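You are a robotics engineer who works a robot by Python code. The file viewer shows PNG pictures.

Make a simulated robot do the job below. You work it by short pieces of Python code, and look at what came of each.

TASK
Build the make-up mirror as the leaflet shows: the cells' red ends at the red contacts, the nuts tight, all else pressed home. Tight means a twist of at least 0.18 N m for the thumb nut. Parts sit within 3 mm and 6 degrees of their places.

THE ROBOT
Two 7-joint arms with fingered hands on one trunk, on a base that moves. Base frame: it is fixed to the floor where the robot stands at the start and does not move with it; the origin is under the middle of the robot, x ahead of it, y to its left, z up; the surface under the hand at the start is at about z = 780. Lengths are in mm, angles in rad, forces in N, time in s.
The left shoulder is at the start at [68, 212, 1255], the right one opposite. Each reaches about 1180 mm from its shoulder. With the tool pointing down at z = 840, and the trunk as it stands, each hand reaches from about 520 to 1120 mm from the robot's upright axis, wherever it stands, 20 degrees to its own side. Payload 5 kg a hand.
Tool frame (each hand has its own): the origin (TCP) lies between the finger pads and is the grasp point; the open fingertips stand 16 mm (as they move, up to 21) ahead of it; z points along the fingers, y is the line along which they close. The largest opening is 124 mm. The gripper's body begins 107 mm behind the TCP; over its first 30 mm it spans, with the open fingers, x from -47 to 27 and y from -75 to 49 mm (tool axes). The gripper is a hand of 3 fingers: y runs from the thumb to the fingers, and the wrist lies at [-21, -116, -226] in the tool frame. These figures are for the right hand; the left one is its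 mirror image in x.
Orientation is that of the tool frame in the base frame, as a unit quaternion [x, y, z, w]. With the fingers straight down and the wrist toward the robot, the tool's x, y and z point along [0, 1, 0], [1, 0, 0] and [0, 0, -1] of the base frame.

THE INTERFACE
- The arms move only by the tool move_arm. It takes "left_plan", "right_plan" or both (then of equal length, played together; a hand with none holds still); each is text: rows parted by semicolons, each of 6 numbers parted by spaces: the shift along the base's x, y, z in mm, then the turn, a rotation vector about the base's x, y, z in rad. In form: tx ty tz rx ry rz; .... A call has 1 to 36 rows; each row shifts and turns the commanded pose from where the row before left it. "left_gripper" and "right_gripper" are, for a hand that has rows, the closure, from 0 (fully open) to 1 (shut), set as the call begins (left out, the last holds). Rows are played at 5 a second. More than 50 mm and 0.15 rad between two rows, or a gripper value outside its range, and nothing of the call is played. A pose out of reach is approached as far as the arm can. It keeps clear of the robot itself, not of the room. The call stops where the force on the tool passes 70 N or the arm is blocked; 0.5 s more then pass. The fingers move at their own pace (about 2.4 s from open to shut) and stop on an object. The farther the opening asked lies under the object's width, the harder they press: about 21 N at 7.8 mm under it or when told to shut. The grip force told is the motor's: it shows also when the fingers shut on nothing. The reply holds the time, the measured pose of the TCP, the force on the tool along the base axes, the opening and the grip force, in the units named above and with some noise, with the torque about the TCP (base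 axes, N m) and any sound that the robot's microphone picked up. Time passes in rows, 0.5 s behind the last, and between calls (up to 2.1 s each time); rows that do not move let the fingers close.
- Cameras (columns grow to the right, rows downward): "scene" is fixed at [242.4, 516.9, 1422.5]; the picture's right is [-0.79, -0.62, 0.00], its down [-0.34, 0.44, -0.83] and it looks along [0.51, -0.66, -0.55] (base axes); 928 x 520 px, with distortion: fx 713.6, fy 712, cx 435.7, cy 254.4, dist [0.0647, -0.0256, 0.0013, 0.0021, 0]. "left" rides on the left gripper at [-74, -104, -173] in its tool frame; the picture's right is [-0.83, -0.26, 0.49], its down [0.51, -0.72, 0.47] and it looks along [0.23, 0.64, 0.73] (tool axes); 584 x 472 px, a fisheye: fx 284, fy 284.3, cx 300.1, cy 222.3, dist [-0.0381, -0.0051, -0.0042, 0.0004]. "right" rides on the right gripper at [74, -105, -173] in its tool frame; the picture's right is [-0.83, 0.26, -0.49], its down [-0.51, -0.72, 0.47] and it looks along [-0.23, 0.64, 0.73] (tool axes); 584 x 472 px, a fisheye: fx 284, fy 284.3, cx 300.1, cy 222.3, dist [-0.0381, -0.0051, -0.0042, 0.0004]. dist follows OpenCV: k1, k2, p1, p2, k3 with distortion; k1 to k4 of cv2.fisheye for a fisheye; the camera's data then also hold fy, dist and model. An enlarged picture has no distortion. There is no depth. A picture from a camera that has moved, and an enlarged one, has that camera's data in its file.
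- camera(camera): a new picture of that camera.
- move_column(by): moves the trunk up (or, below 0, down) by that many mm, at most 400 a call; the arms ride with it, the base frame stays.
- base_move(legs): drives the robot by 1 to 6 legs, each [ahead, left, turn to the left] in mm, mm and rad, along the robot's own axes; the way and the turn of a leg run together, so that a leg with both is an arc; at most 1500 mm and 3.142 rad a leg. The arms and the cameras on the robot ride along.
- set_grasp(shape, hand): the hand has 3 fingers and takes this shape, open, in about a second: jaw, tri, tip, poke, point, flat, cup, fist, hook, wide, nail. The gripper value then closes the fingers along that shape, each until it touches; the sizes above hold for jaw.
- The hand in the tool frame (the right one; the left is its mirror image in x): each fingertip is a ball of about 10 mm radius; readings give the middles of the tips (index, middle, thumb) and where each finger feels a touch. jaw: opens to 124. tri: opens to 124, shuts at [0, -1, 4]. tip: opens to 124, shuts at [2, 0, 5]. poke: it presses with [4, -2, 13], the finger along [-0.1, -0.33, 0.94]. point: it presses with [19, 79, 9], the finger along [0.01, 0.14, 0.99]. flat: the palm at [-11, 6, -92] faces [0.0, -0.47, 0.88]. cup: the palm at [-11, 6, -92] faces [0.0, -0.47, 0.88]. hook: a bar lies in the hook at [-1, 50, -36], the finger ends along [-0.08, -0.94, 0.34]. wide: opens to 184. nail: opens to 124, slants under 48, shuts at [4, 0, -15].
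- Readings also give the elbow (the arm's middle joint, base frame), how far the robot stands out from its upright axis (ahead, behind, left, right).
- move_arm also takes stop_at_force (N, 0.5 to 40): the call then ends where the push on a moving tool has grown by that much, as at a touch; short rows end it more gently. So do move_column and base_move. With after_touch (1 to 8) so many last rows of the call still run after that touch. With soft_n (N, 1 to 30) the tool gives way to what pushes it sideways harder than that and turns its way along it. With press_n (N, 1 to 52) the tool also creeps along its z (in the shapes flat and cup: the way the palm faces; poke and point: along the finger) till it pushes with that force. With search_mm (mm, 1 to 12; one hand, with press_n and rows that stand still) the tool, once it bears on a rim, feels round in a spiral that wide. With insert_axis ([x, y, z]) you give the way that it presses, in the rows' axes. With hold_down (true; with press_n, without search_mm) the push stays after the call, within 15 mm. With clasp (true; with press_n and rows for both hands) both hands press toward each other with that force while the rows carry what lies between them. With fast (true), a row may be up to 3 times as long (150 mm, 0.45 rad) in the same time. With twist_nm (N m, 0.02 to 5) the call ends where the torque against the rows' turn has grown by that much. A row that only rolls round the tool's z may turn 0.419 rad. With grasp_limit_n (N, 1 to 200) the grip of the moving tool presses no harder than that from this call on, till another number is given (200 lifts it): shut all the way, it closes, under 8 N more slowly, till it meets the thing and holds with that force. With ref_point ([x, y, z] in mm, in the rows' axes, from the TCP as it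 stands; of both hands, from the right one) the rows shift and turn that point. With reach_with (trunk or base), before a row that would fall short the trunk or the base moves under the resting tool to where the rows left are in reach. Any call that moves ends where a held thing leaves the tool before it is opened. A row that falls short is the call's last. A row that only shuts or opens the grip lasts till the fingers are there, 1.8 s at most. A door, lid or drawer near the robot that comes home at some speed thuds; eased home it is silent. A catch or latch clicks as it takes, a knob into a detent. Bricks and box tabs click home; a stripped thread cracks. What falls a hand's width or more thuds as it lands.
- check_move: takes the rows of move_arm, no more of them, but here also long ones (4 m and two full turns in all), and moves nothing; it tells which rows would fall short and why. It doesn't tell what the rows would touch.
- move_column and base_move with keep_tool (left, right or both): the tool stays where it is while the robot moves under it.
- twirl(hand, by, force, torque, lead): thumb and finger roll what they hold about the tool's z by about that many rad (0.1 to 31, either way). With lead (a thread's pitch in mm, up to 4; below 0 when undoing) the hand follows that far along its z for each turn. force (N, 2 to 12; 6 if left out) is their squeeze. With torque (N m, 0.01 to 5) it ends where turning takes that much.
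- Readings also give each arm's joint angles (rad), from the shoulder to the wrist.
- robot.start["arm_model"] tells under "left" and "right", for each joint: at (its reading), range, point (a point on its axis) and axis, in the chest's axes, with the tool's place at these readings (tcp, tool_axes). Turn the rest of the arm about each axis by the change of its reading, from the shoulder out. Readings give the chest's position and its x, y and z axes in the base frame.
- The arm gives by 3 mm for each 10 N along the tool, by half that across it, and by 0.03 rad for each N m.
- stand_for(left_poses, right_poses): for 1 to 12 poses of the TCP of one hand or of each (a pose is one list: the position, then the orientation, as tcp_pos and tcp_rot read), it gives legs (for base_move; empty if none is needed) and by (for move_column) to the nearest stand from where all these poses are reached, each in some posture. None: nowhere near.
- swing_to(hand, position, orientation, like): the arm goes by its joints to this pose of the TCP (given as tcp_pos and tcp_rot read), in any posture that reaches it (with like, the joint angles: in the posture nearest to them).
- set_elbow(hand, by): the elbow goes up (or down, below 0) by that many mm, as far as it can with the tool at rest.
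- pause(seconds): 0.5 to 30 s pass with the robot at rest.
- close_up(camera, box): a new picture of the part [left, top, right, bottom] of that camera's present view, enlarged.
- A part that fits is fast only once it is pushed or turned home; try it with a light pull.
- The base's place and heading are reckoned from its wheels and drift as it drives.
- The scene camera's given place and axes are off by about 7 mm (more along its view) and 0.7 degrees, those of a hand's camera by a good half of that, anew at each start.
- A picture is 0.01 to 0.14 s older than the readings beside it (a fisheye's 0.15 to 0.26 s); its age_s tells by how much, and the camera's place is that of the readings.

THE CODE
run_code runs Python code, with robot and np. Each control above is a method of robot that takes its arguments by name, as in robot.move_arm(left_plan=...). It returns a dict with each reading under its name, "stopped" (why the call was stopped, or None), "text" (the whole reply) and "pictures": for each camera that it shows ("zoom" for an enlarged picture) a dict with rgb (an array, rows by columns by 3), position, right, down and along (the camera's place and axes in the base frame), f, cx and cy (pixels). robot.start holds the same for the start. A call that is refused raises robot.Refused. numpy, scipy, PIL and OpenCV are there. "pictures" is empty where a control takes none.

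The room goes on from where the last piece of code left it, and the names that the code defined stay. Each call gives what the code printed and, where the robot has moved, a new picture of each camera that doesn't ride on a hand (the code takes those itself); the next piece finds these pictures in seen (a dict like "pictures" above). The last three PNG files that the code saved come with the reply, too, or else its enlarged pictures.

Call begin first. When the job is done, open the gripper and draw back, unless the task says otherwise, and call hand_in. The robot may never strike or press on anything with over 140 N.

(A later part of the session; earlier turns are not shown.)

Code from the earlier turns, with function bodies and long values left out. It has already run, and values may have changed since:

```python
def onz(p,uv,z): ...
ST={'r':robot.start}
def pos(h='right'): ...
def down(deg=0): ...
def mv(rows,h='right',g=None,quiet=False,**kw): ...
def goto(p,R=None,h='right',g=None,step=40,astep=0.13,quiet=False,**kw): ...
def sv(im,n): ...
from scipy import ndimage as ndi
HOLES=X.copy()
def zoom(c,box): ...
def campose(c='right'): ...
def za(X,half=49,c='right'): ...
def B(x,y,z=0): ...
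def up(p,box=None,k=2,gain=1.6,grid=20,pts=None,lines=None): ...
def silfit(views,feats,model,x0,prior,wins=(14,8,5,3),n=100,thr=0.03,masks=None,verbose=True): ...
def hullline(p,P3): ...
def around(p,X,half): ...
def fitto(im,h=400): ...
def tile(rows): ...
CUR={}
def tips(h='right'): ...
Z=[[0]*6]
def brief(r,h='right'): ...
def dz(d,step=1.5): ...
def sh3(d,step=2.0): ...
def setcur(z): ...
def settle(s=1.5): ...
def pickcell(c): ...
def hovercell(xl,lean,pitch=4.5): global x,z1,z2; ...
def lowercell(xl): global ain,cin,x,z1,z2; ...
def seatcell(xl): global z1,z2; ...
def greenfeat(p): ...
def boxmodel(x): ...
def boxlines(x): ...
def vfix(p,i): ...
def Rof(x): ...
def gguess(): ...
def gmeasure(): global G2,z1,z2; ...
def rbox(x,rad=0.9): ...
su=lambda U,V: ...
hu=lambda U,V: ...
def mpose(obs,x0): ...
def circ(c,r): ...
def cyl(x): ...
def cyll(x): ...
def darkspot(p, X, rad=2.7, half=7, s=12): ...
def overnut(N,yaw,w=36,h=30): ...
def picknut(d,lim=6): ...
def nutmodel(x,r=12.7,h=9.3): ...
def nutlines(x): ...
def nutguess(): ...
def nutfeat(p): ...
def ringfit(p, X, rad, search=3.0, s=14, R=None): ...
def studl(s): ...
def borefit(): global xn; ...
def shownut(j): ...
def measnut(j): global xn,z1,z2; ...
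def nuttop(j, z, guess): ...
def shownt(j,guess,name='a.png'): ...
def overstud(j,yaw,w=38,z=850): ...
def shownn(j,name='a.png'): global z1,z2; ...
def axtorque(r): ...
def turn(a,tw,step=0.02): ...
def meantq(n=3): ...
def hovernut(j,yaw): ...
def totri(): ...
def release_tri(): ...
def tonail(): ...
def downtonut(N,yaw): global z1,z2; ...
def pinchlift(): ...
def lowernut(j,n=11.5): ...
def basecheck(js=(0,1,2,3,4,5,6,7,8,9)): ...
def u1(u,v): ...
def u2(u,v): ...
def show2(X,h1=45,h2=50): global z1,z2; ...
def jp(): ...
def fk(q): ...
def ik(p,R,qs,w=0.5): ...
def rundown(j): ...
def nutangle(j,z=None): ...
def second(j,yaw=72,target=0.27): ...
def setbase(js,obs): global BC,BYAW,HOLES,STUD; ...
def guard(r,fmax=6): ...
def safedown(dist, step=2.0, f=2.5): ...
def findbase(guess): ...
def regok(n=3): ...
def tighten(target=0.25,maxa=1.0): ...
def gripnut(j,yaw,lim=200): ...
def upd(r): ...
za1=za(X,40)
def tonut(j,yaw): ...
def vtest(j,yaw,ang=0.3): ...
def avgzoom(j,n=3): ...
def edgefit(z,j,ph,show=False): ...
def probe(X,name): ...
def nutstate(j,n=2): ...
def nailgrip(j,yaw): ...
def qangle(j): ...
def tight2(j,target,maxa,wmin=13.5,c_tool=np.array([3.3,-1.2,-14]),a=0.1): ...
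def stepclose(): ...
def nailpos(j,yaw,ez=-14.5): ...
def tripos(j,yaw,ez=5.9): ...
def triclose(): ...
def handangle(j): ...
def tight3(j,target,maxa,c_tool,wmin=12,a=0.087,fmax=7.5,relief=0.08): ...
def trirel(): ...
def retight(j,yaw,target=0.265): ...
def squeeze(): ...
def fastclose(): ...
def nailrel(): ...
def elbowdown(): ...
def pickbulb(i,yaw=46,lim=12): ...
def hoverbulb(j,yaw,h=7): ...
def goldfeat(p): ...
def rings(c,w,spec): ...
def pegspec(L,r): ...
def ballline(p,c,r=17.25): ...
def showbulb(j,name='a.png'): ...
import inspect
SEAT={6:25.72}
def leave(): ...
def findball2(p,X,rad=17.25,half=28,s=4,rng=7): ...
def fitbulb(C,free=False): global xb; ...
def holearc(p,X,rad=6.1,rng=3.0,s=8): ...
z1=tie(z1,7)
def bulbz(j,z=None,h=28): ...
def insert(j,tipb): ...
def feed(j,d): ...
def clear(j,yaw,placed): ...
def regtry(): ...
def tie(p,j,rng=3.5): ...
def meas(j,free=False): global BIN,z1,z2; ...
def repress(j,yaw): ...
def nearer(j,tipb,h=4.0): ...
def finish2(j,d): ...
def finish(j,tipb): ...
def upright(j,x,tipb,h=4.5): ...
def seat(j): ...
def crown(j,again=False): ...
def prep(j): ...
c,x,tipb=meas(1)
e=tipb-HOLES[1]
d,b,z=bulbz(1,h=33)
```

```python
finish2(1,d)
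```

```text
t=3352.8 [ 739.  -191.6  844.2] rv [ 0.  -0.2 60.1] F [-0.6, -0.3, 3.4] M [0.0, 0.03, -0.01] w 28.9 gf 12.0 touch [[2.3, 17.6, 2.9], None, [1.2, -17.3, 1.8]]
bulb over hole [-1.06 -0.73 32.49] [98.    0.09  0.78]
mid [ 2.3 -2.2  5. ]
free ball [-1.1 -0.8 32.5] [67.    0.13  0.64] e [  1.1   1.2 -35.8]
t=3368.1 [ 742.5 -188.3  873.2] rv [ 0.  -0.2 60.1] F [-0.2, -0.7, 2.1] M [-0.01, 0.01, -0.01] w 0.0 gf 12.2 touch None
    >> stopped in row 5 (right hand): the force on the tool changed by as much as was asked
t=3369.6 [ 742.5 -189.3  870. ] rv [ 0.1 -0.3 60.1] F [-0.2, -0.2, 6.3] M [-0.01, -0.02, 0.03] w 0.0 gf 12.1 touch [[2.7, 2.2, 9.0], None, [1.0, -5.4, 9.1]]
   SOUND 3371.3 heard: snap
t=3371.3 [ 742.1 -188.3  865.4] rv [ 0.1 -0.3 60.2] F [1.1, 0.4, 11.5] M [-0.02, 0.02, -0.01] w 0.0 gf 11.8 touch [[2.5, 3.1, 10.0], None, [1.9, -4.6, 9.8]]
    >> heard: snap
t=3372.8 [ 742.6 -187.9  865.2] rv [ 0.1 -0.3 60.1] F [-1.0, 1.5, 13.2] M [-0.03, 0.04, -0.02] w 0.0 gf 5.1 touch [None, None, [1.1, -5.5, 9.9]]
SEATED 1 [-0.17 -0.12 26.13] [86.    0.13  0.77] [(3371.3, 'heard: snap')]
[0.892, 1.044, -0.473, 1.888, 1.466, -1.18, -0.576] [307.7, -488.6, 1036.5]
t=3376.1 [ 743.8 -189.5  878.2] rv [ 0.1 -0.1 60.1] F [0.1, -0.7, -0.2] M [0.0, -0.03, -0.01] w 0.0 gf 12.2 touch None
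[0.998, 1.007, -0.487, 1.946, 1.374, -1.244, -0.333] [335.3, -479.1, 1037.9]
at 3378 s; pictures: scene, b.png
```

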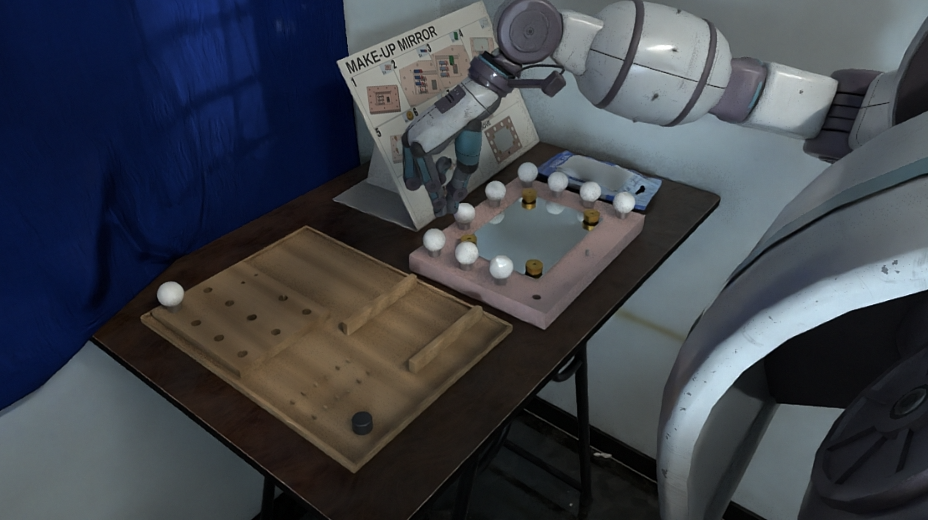

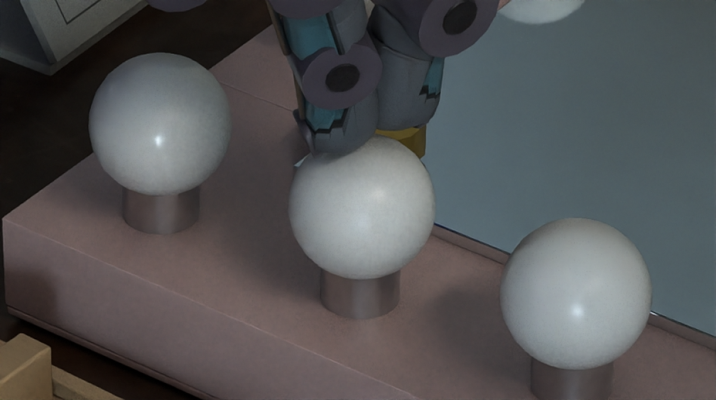

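```python
pickbulb(3)
hoverbulb(3,60,h=8); jp()
c,x,tipb=prep(3)
```

```text
ball [1015.4  122.1  825.3] [17.14  0.06  0.85] d [  0.3   2.4 -31.8]
t=3396.8 [1018.1  123.4  830.2] rv [ 0.1  0.4 46. ] F [0.4, -0.1, 0.3] M [0.02, 0.0, 0.0] w 27.8 gf 12.0 touch [[1.8, 16.0, 4.0], None, [-0.5, -17.2, 4.8]]
t=3399.9 [1019.2  124.1  848.9] rv [ 0.1  0.4 46. ] F [0.5, -0.1, -0.4] M [-0.01, -0.05, 0.01] w 27.6 gf 12.0 touch [[2.0, 16.4, 3.6], None, [1.3, -17.6, 5.1]]
t=3401.8 [1017.7  123.3  903.4] rv [ 0.1  0.4 46. ] F [-1.1, 0.1, 0.2] M [0.0, -0.02, 0.02] w 27.5 gf 12.0 touch [[2.1, 15.7, 3.6], None, [0.4, -18.5, 4.6]]
t=3411.9 [ 621.7 -188.3  860.6] rv [-0.2 -0.2 60.3] F [-0.1, 1.3, 0.0] M [0.0, 0.0, -0.01] w 28.2 gf 12.2 touch [[1.6, 17.0, 4.0], None, [0.4, -18.3, 5.3]]
[0.55, 1.325, -0.363, 2.168, 1.51, -0.908, -0.496] [215.9, -542.2, 1128.6]
reg: too few 0
 tie [ 0.04 -1.96  0.  ] 65 0.72
 tie [-0.46  0.11  0.  ] 64 0.58
 ball [68.    0.09  0.61] [73.   0.1  0.6] err 0.04
centre [ 619.1  -188.62  855.46] tilt [ 1.63 -2.25] tip-hole [2.79 0.99 7.59] BIN [ 2.41 -0.58  4.62]
reg: too few 0
 tie [-0.43 -2.39  0.  ] 36 0.4
 tie [-0.44 -0.01  0.  ] 54 0.6
 ball [66.    0.1   0.61] [91.    0.09  0.7 ] err 0.02
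centre [ 617.45 -187.26  851.7 ] tilt [1.21 0.09] tip-hole [-0.41  2.08  3.29] BIN [2.67 0.29 5.26]
at 3415 s; pictures: scene, a.png
```

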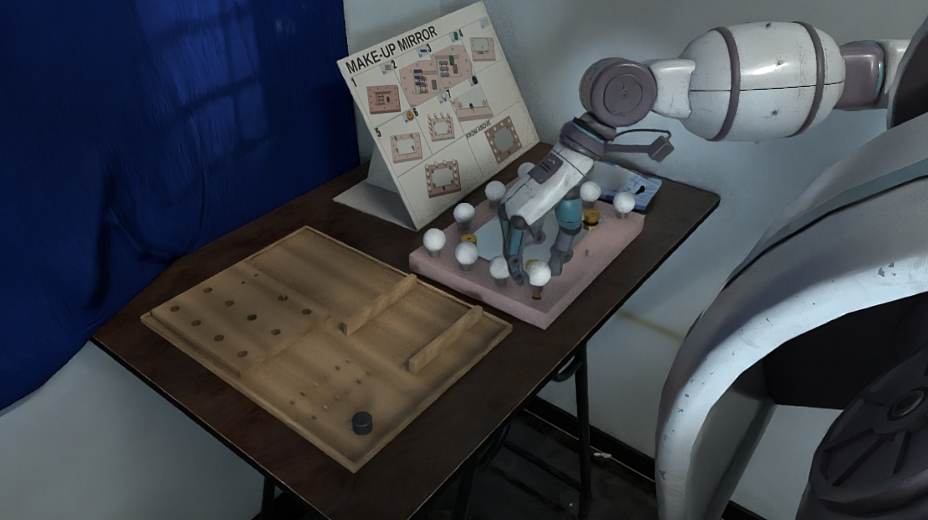

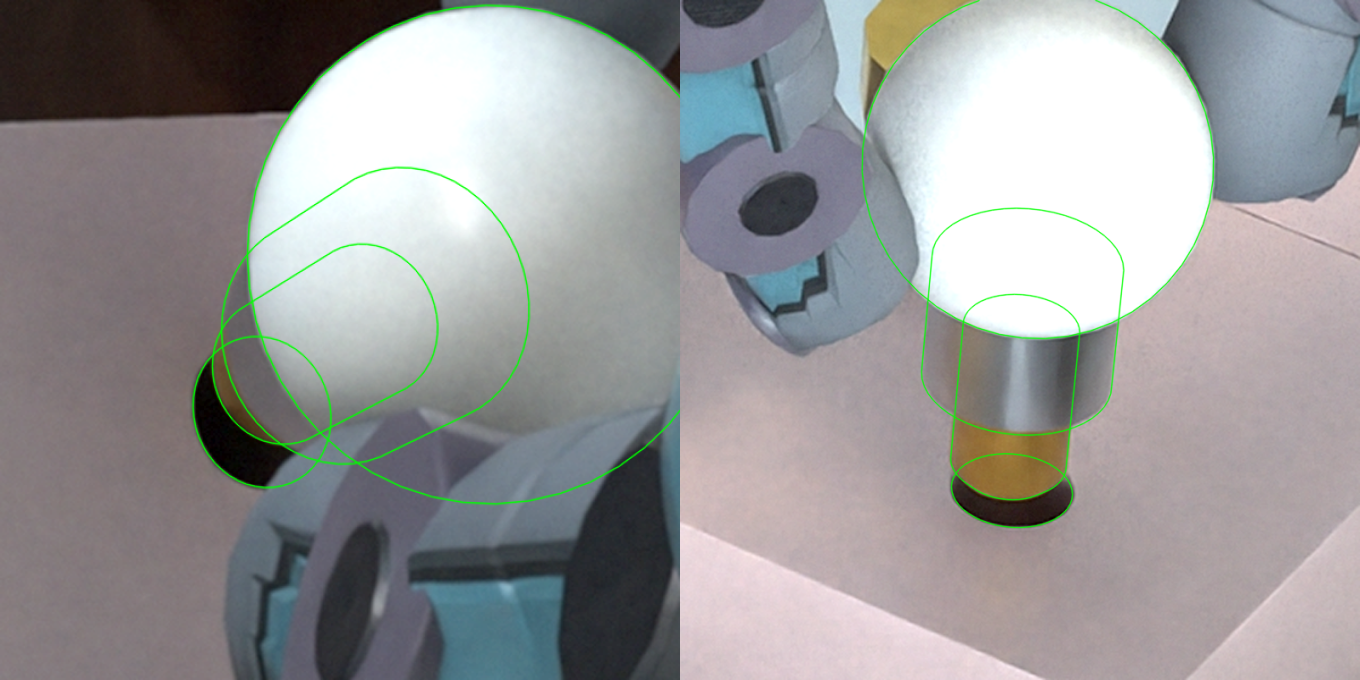

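```python
finish(3,tipb+[0,-0.3,0])
```

```text
t=3418.4 [ 619.8 -189.3  851. ] rv [ 0.1  2.5 60. ] F [0.5, 0.1, -0.4] M [0.04, -0.05, -0.01] w 27.8 gf 12.0 touch [[1.8, 17.4, 2.9], None, [1.0, -16.7, 4.6]]
    >> stopped in row 5 (right hand): the force on the tool changed by as much as was asked
bulb over hole [-1.   -0.53 36.95] [96.    0.12  0.78]
Traceback (most recent call last):
  File "code250", line 1, in <module>
    finish(3,tipb+[0,-0.3,0])
    ~~~~~~^^^^^^^^^^^^^^^^^^^
  File "code232", line 8, in finish
    d=insert(j,tipb); assert d[2]<36.6,'not in'
                             ^^^^^^^^^
AssertionError: not in
at 3418 s; pictures: scene, b.png
```

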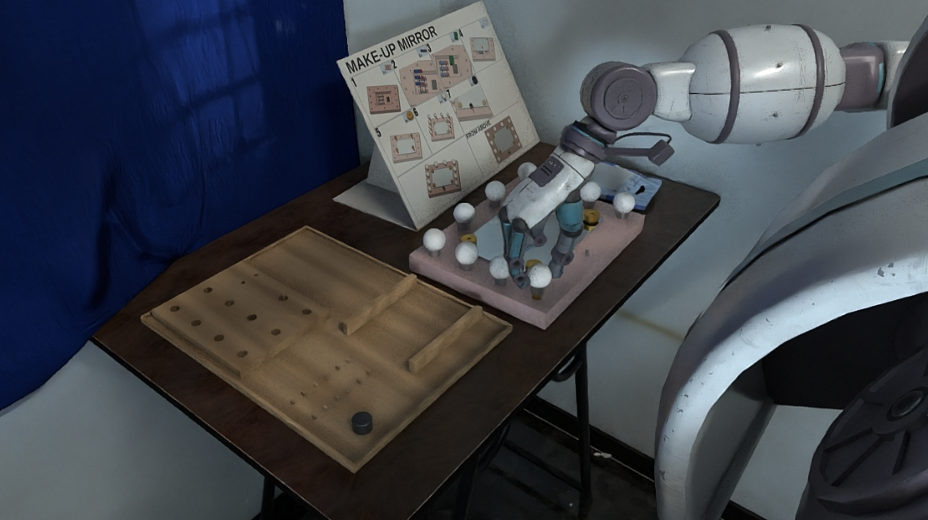

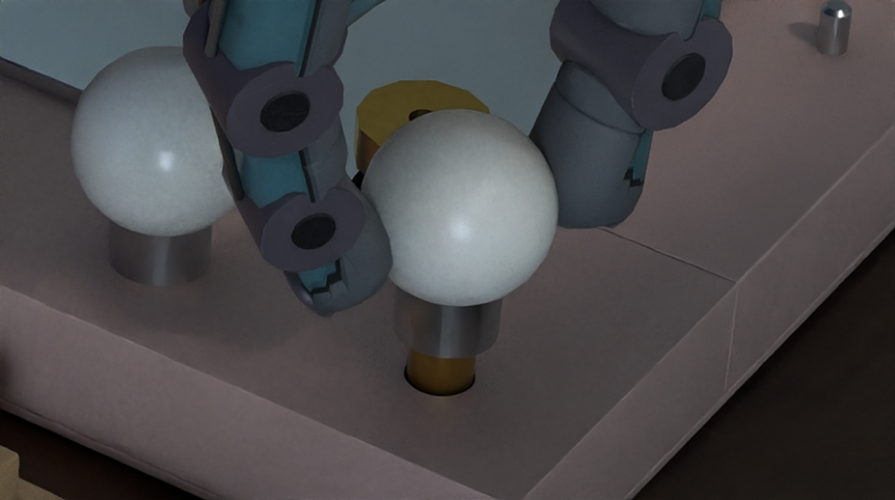

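```python
mv(sh3([0.5,0.3,0]),quiet=True)
safedown(3,3.0,2.5)
d,b,z=bulbz(3,h=33); print(d.round(2),np.round(b,2))
assert d[2]<36.3
finish2(3,d)
```

```text
t=3420.0 [ 620.1 -189.3  849.1] rv [ 0.   2.5 60. ] F [-0.4, 0.1, 2.6] M [0.01, -0.04, 0.0] w 27.9 gf 11.3 touch [[1.6, 16.9, 3.8], None, [-1.1, -17.3, 5.0]]
[-0.83 -0.43 35.64] [98.    0.11  0.77]
t=3422.2 [ 621.1 -190.2  846.6] rv [ 0.1  2.5 59.8] F [-0.2, -0.7, 2.0] M [0.02, 0.0, -0.01] w 28.6 gf 11.7 touch [[2.2, 17.3, 3.6], None, [0.6, -18.2, 4.7]]
bulb over hole [-0.31 -0.17 34.1 ] [93.    0.09  0.76]
t=3423.8 [ 620.7 -189.7  846.8] rv [ 0.1  2.5 59.8] F [-0.6, -0.8, 3.9] M [-0.01, 0.01, -0.02] w 28.6 gf 12.0 touch [[1.5, 16.3, 3.7], None, [0.5, -18.4, 5.1]]
bulb over hole [-0.33 -0.17 33.02] [93.    0.09  0.77]
mid [1.  0.6 3.6]
free ball [-0.5 -0.3 33.2] [91.    0.12  0.75] e [ -0.4  -1.3 -39.4]
t=3438.2 [ 621.6 -190.1  873. ] rv [-0.3  0.3 60. ] F [-0.3, 0.8, 0.9] M [0.03, -0.01, 0.02] w 0.0 gf 7.7 touch None
    >> stopped in row 5 (right hand): the force on the tool changed by as much as was asked
t=3439.9 [ 621.  -189.8  871.7] rv [-0.1  0.1 60. ] F [0.8, 1.0, 6.4] M [0.05, 0.01, -0.03] w 0.0 gf 4.3 touch None
   SOUND 3441.7 heard: snap
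t=3441.7 [ 620.8 -188.8  865.7] rv [-0.1 -0.1 60. ] F [-0.6, 1.0, 9.5] M [0.04, 0.05, 0.03] w 0.0 gf 5.1 touch None
    >> heard: snap
t=3443.2 [ 619.7 -187.5  865.9] rv [-0.1 -0.1 60. ] F [-1.0, 1.4, 14.6] M [0.04, 0.02, 0.01] w 0.0 gf 4.5 touch None
SEATED 3 [-0.12 -0.06 26.35] [93.    0.1   0.78] [(3441.7, 'heard: snap')]
[0.553, 1.339, -0.349, 2.178, 1.522, -0.92, -0.48] [217.8, -544.9, 1138.3]
t=3446.6 [ 619.8 -190.   880.5] rv [-0.2  0.3 59.9] F [-0.4, -0.4, 0.5] M [-0.03, 0.01, 0.02] w 0.0 gf 11.5 touch None
[0.993, 1.007, -0.476, 1.948, 1.372, -1.248, -0.332] [336.8, -477.8, 1039.5]
at 3450 s; pictures: scene, b.png
```

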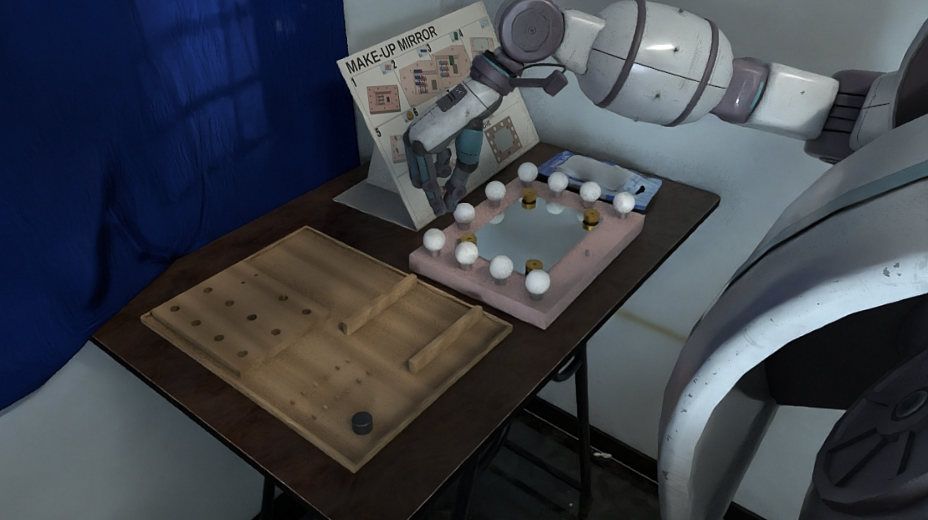

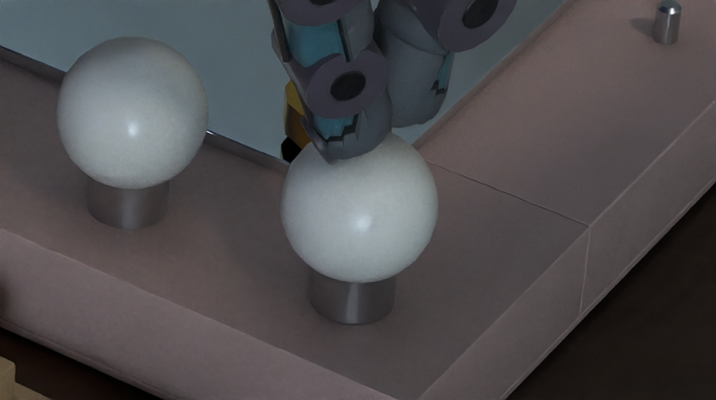

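```python
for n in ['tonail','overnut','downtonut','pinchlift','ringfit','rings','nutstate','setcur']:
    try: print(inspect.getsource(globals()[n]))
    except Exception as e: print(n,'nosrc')
print(SEAT)
SH=np.array(B([-97.5,-0.5,0]) if 1 else 0); print(SH)
za1=za(np.array([669,117.5,793]),22,'scene'); za2=za(np.array([SH[0],SH[1],815]),22,'scene'); za3=zoom('scene',[410,80,550,170])
G=lambda im,g=2.2:np.clip(im.astype(float)*g,0,255).astype(np.uint8)
sv(np.vstack([np.hstack([G(fitto(za1['rgb'],400)),G(fitto(za2['rgb'],400))])]),'a.png'); sv(G(fitto(za3['rgb'],800),1.6),'b.png')
```

```text
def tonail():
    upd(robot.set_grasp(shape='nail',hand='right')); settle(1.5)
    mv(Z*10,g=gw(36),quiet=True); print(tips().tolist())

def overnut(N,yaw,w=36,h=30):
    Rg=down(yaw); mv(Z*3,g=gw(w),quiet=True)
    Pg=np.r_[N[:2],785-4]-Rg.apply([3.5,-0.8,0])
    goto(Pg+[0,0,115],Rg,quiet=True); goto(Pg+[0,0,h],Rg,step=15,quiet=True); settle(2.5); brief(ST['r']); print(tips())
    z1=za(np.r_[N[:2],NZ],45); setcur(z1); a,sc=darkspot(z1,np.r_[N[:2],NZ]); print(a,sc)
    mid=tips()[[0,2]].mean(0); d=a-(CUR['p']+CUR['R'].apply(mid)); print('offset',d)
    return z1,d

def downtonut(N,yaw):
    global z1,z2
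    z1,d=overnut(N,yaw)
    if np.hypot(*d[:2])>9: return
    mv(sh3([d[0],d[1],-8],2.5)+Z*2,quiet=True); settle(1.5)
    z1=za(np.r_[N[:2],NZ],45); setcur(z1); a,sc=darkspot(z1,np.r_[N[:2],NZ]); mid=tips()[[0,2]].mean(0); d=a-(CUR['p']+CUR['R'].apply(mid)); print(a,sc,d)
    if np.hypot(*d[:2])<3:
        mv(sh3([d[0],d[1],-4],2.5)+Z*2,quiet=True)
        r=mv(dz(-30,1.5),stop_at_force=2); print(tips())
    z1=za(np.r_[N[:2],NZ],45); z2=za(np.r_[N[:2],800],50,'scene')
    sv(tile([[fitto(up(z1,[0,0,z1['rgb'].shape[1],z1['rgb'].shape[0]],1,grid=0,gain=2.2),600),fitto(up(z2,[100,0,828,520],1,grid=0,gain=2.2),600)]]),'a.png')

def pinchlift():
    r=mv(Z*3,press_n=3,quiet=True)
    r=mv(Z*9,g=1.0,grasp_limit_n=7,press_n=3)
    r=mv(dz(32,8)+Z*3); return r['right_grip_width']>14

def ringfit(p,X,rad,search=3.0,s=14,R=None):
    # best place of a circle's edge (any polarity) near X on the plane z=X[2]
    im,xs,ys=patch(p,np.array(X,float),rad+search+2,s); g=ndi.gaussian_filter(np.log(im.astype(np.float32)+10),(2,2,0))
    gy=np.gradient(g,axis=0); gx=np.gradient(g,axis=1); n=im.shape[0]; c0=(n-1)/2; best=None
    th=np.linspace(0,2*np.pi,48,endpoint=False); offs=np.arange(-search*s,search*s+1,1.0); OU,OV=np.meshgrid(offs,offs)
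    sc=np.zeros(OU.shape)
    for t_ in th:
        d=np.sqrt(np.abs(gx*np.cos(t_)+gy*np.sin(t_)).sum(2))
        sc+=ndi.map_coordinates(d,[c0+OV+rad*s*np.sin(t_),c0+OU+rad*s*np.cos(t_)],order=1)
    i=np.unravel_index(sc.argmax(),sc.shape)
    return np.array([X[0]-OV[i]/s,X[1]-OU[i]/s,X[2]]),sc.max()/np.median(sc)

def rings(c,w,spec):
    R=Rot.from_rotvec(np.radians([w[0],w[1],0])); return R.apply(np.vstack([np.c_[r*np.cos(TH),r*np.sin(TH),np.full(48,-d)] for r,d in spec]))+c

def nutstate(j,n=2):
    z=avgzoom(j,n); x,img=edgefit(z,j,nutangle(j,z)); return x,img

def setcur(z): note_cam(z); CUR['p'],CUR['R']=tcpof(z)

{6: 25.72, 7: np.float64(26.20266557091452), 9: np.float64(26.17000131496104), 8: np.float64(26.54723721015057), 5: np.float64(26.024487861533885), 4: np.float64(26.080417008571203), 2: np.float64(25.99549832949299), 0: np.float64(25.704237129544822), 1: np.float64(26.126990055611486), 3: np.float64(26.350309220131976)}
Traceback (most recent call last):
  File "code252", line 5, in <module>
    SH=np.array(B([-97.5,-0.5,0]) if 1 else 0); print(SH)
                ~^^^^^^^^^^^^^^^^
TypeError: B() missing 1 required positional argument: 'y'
at 3450 s; pictures: none, as the robot has not moved
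```

```python
SH=np.array(B(-97.5,-0.5)); print(SH)
za1=za(np.array([669,117.5,793]),22,'scene'); za2=za(np.array([SH[0],SH[1],815]),22,'scene'); za3=zoom('scene',[410,80,550,170])
G=lambda im,g=2.2:np.clip(im.astype(float)*g,0,255).astype(np.uint8)
sv(np.vstack([np.hstack([G(fitto(za1['rgb'],400)),G(fitto(za2['rgb'],400))])]),'a.png'); sv(G(fitto(za3['rgb'],800),1.6),'b.png')
```

```text
[ 609.76 -323.37    0.  ]
at 3452 s; pictures: a.png, b.png
```

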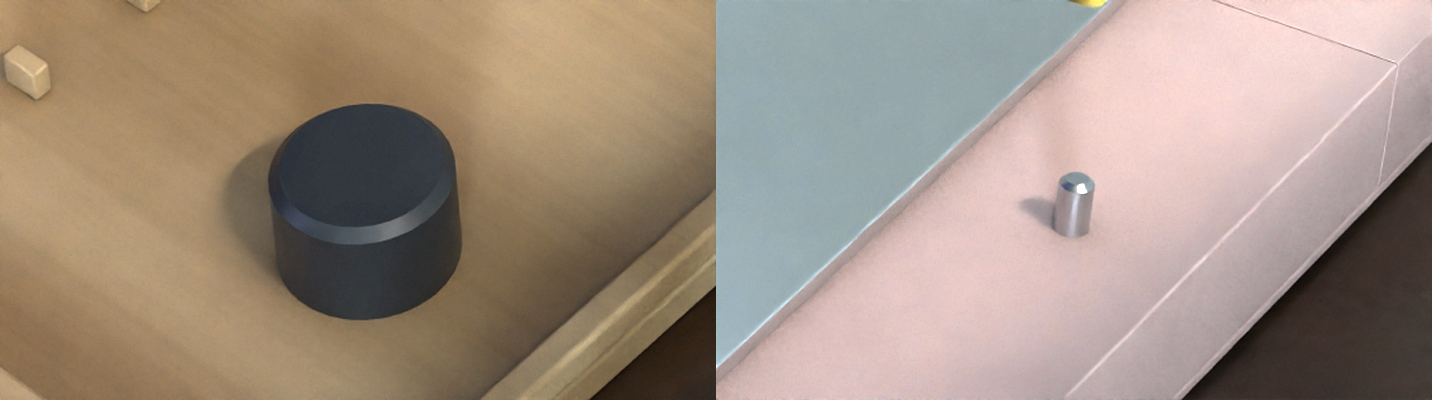

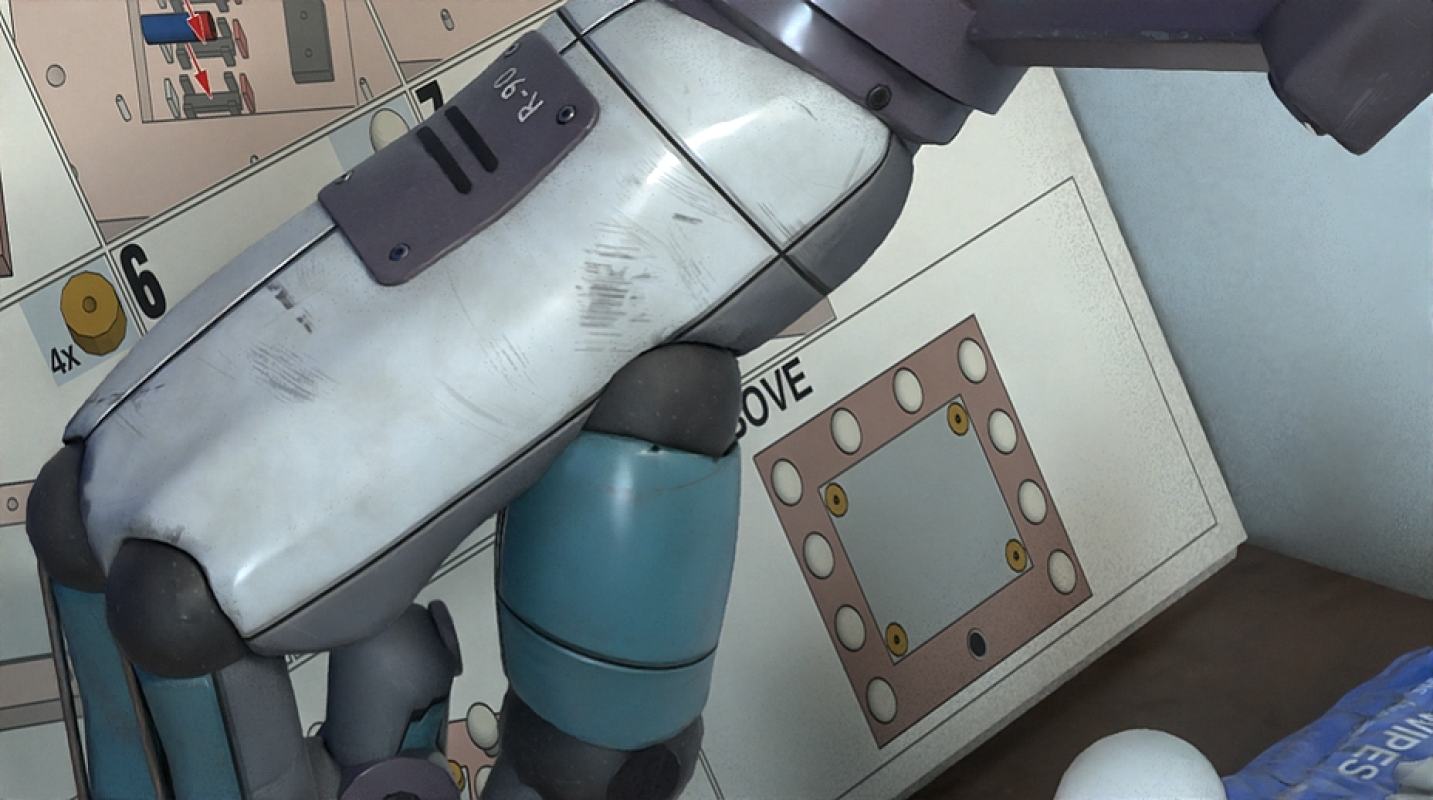

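```python
ps=seen['scene']; 
try: psc=campose('scene')
except: psc=ps
for uv in [(355,470),(512,325),(142,320)]: print(onz(psc,np.array(uv,float),795).round(1))
def darkfeat(p):
    f=p['rgb'].astype(float)+4; return ndi.gaussian_filter(np.clip((np.log(f[...,2])-np.log(f[...,0])+0.25)/0.4,0,1),0.7)
kspec=lambda r,h,ch:[(r-ch,-h),(r,-h+ch),(r,0)]   # c = middle of the bottom face
x=silfit([za1],[darkfeat(za1)],lambda x:rings(np.r_[x[:2],785],[0,0],kspec(x[2],x[3],x[4])),[669,117.5,12,16,2],[5,5,2,3,1],wins=(25,14,8,4,3),n=200,thr=0.05)
KN=np.r_[x[:2],785]; KR,KH,KC=x[2:]
def shinefeat(p):
    f=p['rgb'].astype(float)+4; return ndi.gaussian_filter(np.clip((np.log(f[...,2])-np.log(f[...,0])+0.2)/0.15,0,1),0.7)
sspec=lambda r,h:[(r-1,-h),(r,-h+1),(r,0)]
y=silfit([za2],[shinefeat(za2)],lambda x:rings(np.r_[x[:2],809.9],[0,0],sspec(x[2],x[3])),[SH[0],SH[1],3,10],[3,3,0.5,2],wins=(14,8,4,3),n=120,thr=0.05)
SHF=np.r_[y[:2],809.9]
sv(np.hstack([fitto(up(za1,around(za1,KN+[0,0,8],180),2,grid=0,gain=2.2,lines=[hullline(za1,rings(KN,[0,0],kspec(KR,KH,KC)))]),600),fitto(up(za2,around(za2,SHF+[0,0,5],90),4,grid=0,gain=2.0,lines=[hullline(za2,rings(SHF,[0,0],sspec(*y[2:])))]),600)]),'a.png')
```

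```text
[627.3 173.8 795. ]
[ 620.9 -132.4  795. ]
[1035.6  161.3  795. ]
fit [667.74 117.94  11.83  15.81   2.02] n [167] medres 0.38
fit [ 609.58 -323.46    3.      9.95] n [110] medres 0.40
at 3452 s; pictures: a.png
```

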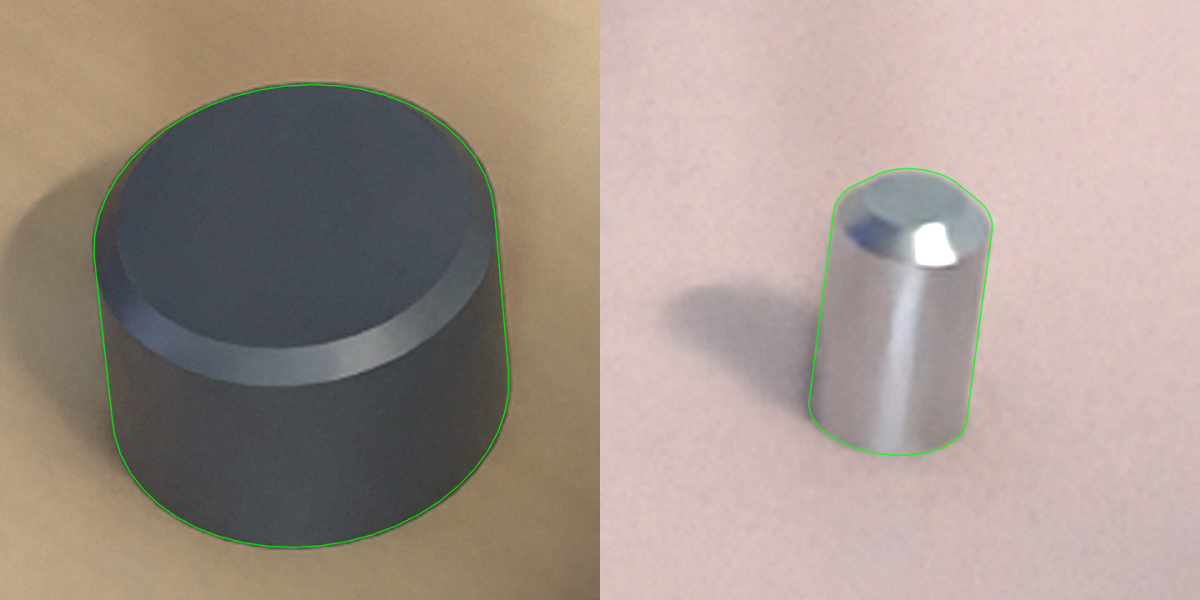

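```python
KR,KH,KC=12.0,16.0,2.0
guard(goto([720,0,950],down(55),quiet=True)); jp()
tonail()
Rg=down(58); Pg=np.r_[KN[:2],781]-Rg.apply([3.5,-0.8,0])
guard(goto(Pg+[0,0,115],Rg,quiet=True)); jp(); guard(goto(Pg+[0,0,34],Rg,step=12,quiet=True)); settle(2.5); brief(ST['r']); print(tips()); jp()
def knobhand():
    global z1
    z1=za(KN+[0,0,8],50); setcur(z1)
    x=silfit([z1],[darkfeat(z1)],lambda x:rings(np.r_[x[:2],785],[0,0],kspec(KR,KH,KC)),KN[:2],[6,6],wins=(30,16,8,4,3),n=200,thr=0.05)
    K=np.r_[x,785]; mid=tips()[[0,2]].mean(0); d=K-(CUR['p']+CUR['R'].apply(mid)); print('mid',mid,'d',d.round(1))
    sv(fitto(up(z1,[0,0,z1['rgb'].shape[1],z1['rgb'].shape[0]],1,grid=0,gain=2.2,lines=[hullline(z1,rings(K,[0,0],kspec(KR,KH,KC)))]),700),'a.png')
    return d
d=knobhand()
```

```text
[1.115, 0.799, -0.628, 2.136, 1.143, -1.379, -0.014] [405.7, -412.4, 996.1]
[[4.8, 28.4, -14.9], [-12.2, -4.1, -56.1], [3.4, -28.7, -17.1]]
[1.073, 0.628, -0.787, 2.185, 0.93, -1.377, 0.093] [426.6, -345.3, 940.8]
t=3468.1 [669.6 116.6 815.9] rv [ 0.  -0.2 58.2] F [0.0, -0.5, 0.0] M [0.0, 0.02, -0.01] w 36.1 gf 0.0 touch None
[[  4.8  28.4 -14.9]
 [-12.2  -4.1 -56.1]
 [  3.4 -28.7 -17.1]]
[0.974, 0.639, -0.833, 2.124, 0.84, -1.258, 0.03] [387.1, -346.7, 920.2]
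fit [666.89 118.63] n [109] medres 1.17
mid [  4.1   -0.15 -16.  ] d [  0.9  -0.7 -47.8]
at 3468 s; pictures: scene, a.png
```

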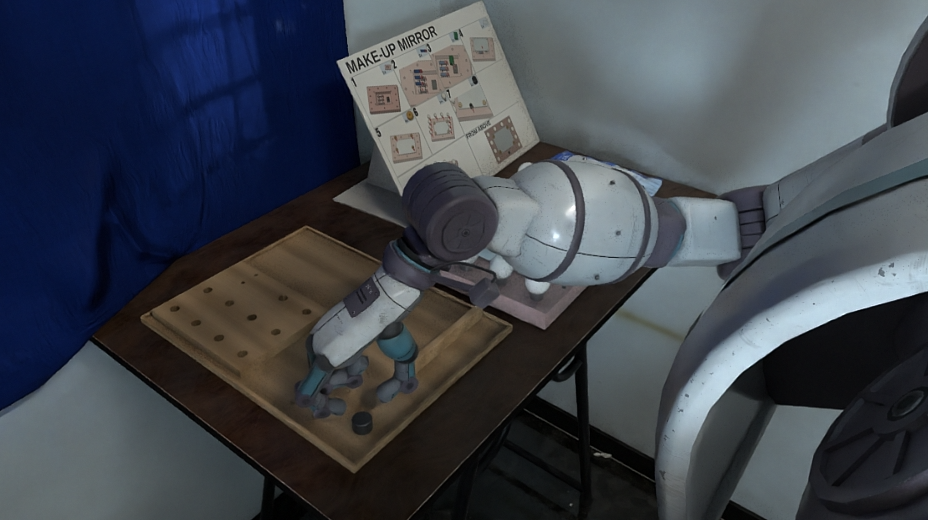

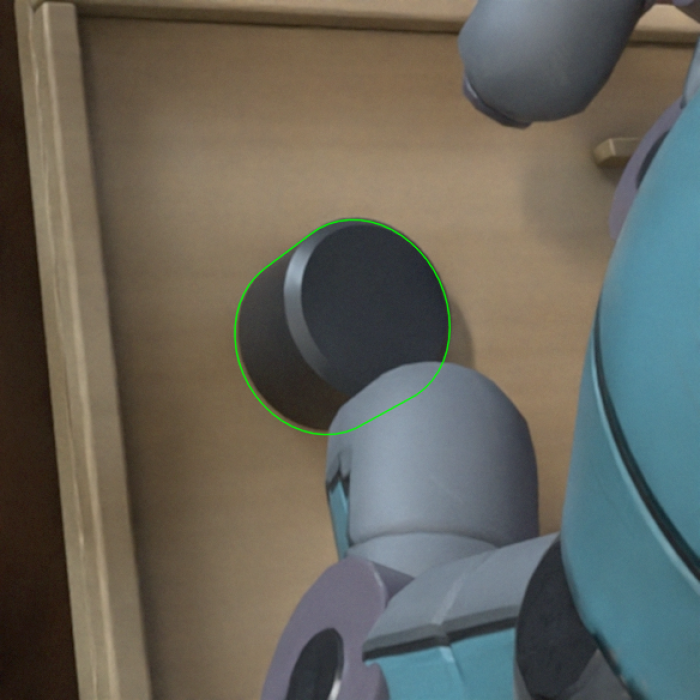

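```python
guard(mv(sh3([d[0],d[1],-14],2.5)+Z*2,quiet=True),3); settle(1.0)
d=knobhand()
assert np.hypot(*d[:2])<3
guard(mv(sh3([d[0],d[1],-10],2.0)+Z*1,quiet=True),3)
safedown(16,3.0,2.2); print(tips()); jp()
d=knobhand()
z2=za(KN+[0,0,12],45,'scene'); sv(G(fitto(z2['rgb'],500),1.8),'b.png')
```

```text
fit [667.12 117.08] n [120] medres 1.38
mid [  4.1   -0.15 -16.  ] d [ -1.2  -0.2 -34.3]
t=3477.3 [669.7 115.6 780.9] rv [ 0.  -0.2 58.2] F [0.2, 0.4, 3.0] M [0.04, 0.01, 0.02] w 36.1 gf 0.0 touch [[9.5, 21.1, -4.8], None, None]
[[  4.8  28.4 -14.9]
 [-12.2  -4.1 -56.1]
 [  3.4 -28.7 -17.1]]
[0.934, 0.639, -0.848, 2.086, 0.808, -1.199, -0.002] [377.7, -343.6, 908.9]
fit [668.5  117.68] n [136] medres 1.03
mid [  4.1   -0.15 -16.  ] d [  2.4   0.3 -13.5]
at 3477 s; pictures: scene, a.png, b.png
```

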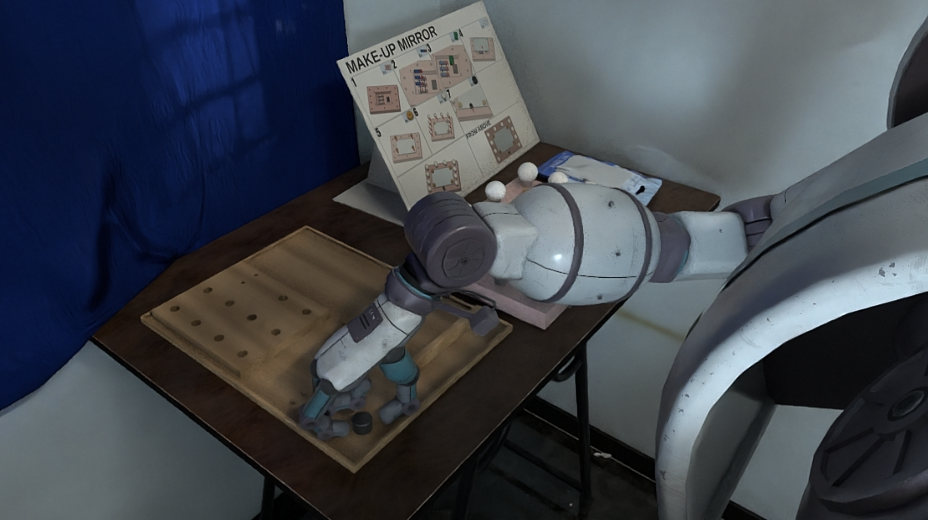

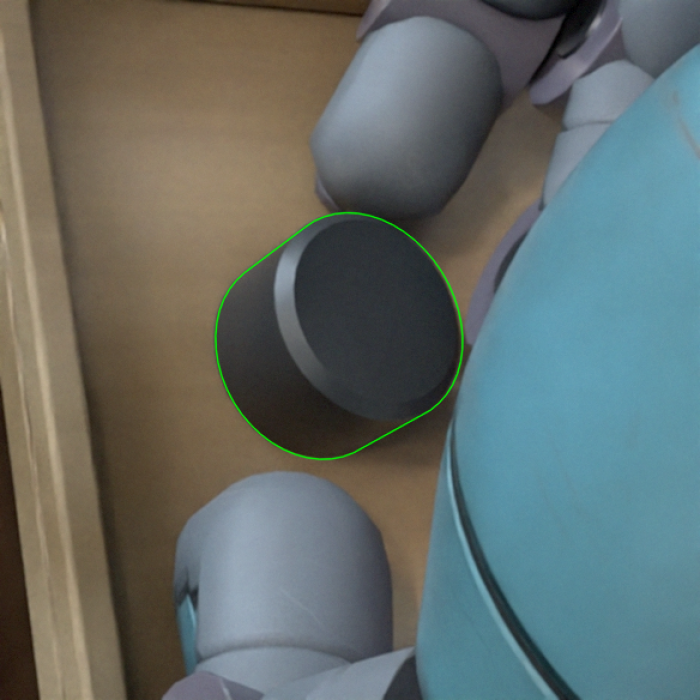

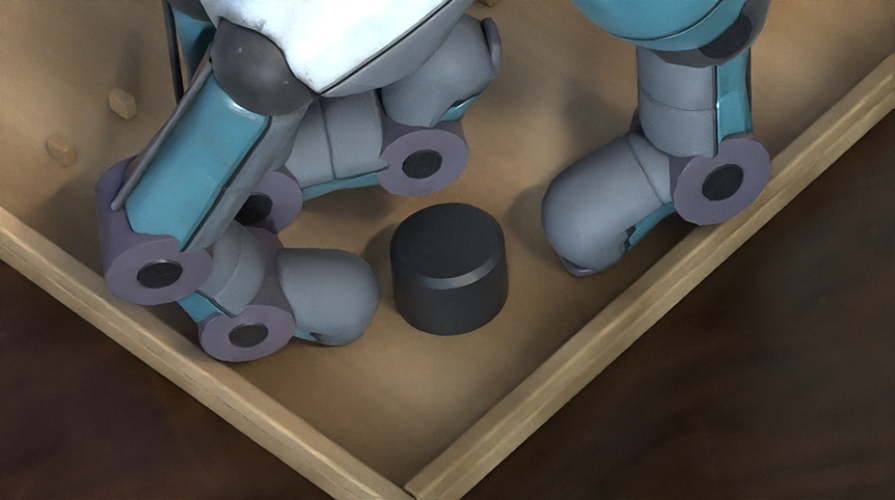

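```python
guard(mv(sh3([1.6,0,0.8],0.8)+Z*2,quiet=True),4)
r=mv(Z*3,press_n=2.5,quiet=True)
r=mv(Z*10,g=1.0,grasp_limit_n=8,press_n=2.5); print(tips())
assert r['right_grip_width']>16
r=guard(mv(dz(32,6)+Z*3),4); print(tips())
z1=za(pos()+[0,0,12],50); z2=za(pos()+[0,0,15],40,'scene')
sv(np.hstack([G(fitto(z1['rgb'],500),2.0),G(fitto(z2['rgb'],500),1.8)]),'a.png')
```

```text
t=3482.4 [669.6 116.2 779.6] rv [-0.2 -0.2 58.1] F [1.0, 0.0, 2.1] M [-0.01, -0.02, 0.0] w 19.2 gf 8.1 touch [[6.1, 10.9, -13.8], None, [1.5, -13.3, -17.4]]
[[  5.4  18.4 -14.5]
 [-12.3  -3.4 -71. ]
 [  3.  -20.9 -16.9]]
t=3484.3 [671.5 115.  812.1] rv [-0.2 -0.2 58.1] F [-0.4, -1.0, 0.1] M [0.02, -0.02, -0.02] w 19.1 gf 7.8 touch [[6.0, 11.0, -15.4], None, [3.1, -12.2, -16.7]]
[[  5.4  18.4 -14.5]
 [-12.3  -3.4 -71. ]
 [  3.  -20.9 -16.9]]
at 3484 s; pictures: scene, a.png
```

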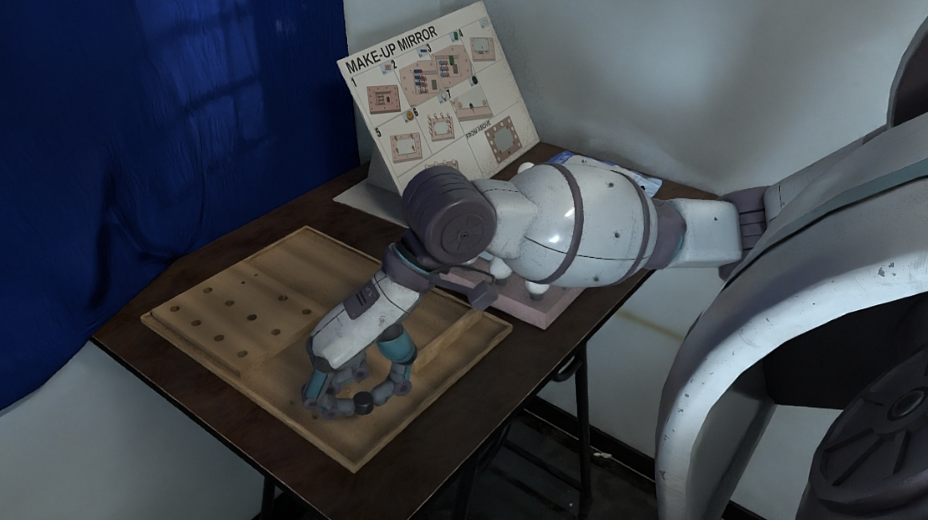

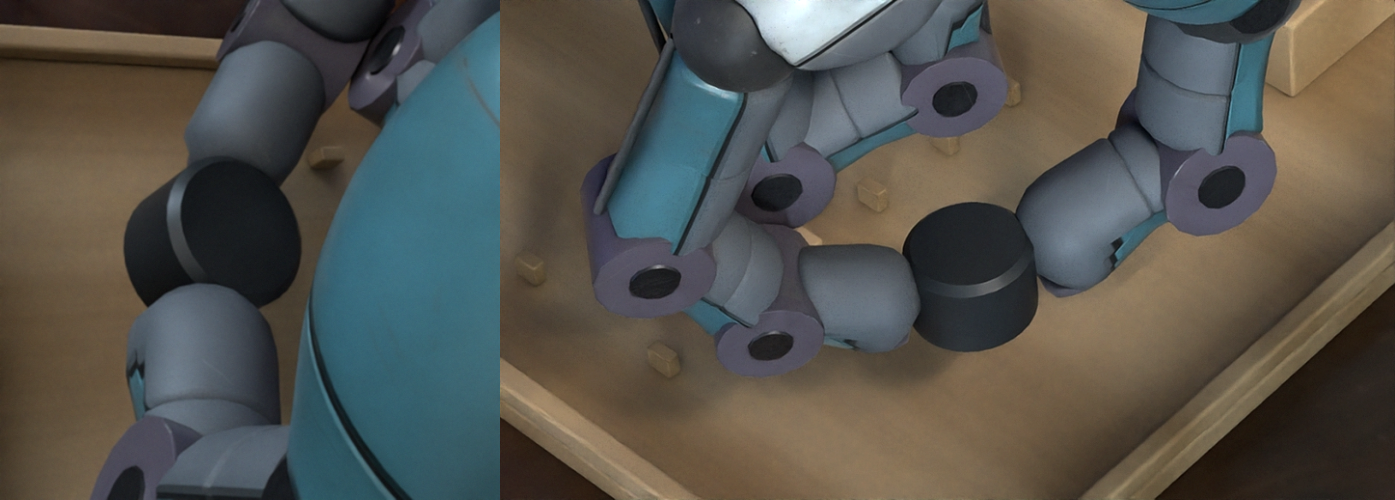

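```python
KIN=np.array([3.8,-1.2,-4.5])  # middle of the knob's bottom face in the tool
Rg=down(42); P=SHF+[0,0,26]-Rg.apply(KIN)-[0,1.5,0]
guard(goto([pos()[0],pos()[1],915],None,step=12,quiet=True))
guard(goto([P[0]+10,-120,915],down(50),step=25,quiet=True)); jp()
guard(goto([P[0],P[1],915],Rg,step=25,quiet=True)); guard(goto(P,Rg,step=8,quiet=True)); settle(2.5); brief(ST['r']); jp()
z1=za(SHF+[0,0,20],60); setcur(z1); z2=za(SHF+[0,0,22],32,'scene')
C=CUR['p']+CUR['R'].apply(KIN)
def showknob(c,w,name='a.png'):
    L=lambda p:[hullline(p,rings(c,w,kspec(KR,KH,KC))),rings(c,w,[(KR-KC,-KH)]) and 0 if 0 else None,hullline(p,rings(SHF,[0,0],sspec(3,10)))]
    LL=lambda p:[hullline(p,rings(c,w,kspec(KR,KH,KC))),rings(c,w,[(KR-KC,-KH)]),hullline(p,rings(SHF,[0,0],sspec(3,10)))]
    m=(c+[0,0,16]+SHF)/2
    sv(tile([[fitto(up(z1,around(z1,m,170),2,grid=0,gain=2.4,lines=LL(z1)),700),fitto(up(z2,around(z2,m,200),2,grid=0,gain=2.4,lines=LL(z2)),700)]]),name)
showknob(C,[0,0])
```

```text
[0.721, 1.216, -0.414, 2.32, 1.255, -1.066, -0.038] [248.8, -526.8, 1090.2]
t=3496.4 [ 612.  -323.8  831.8] rv [-0.3  0.  42.1] F [-0.1, -0.5, -0.4] M [-0.01, -0.03, 0.03] w 18.7 gf 8.4 touch [[5.8, 10.5, -15.9], None, [2.9, -12.4, -17.4]]
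[0.506, 1.696, -0.618, 2.061, 1.763, -0.412, -0.525] [193.4, -561.7, 1295.2]
at 3496 s; pictures: scene, a.png
```

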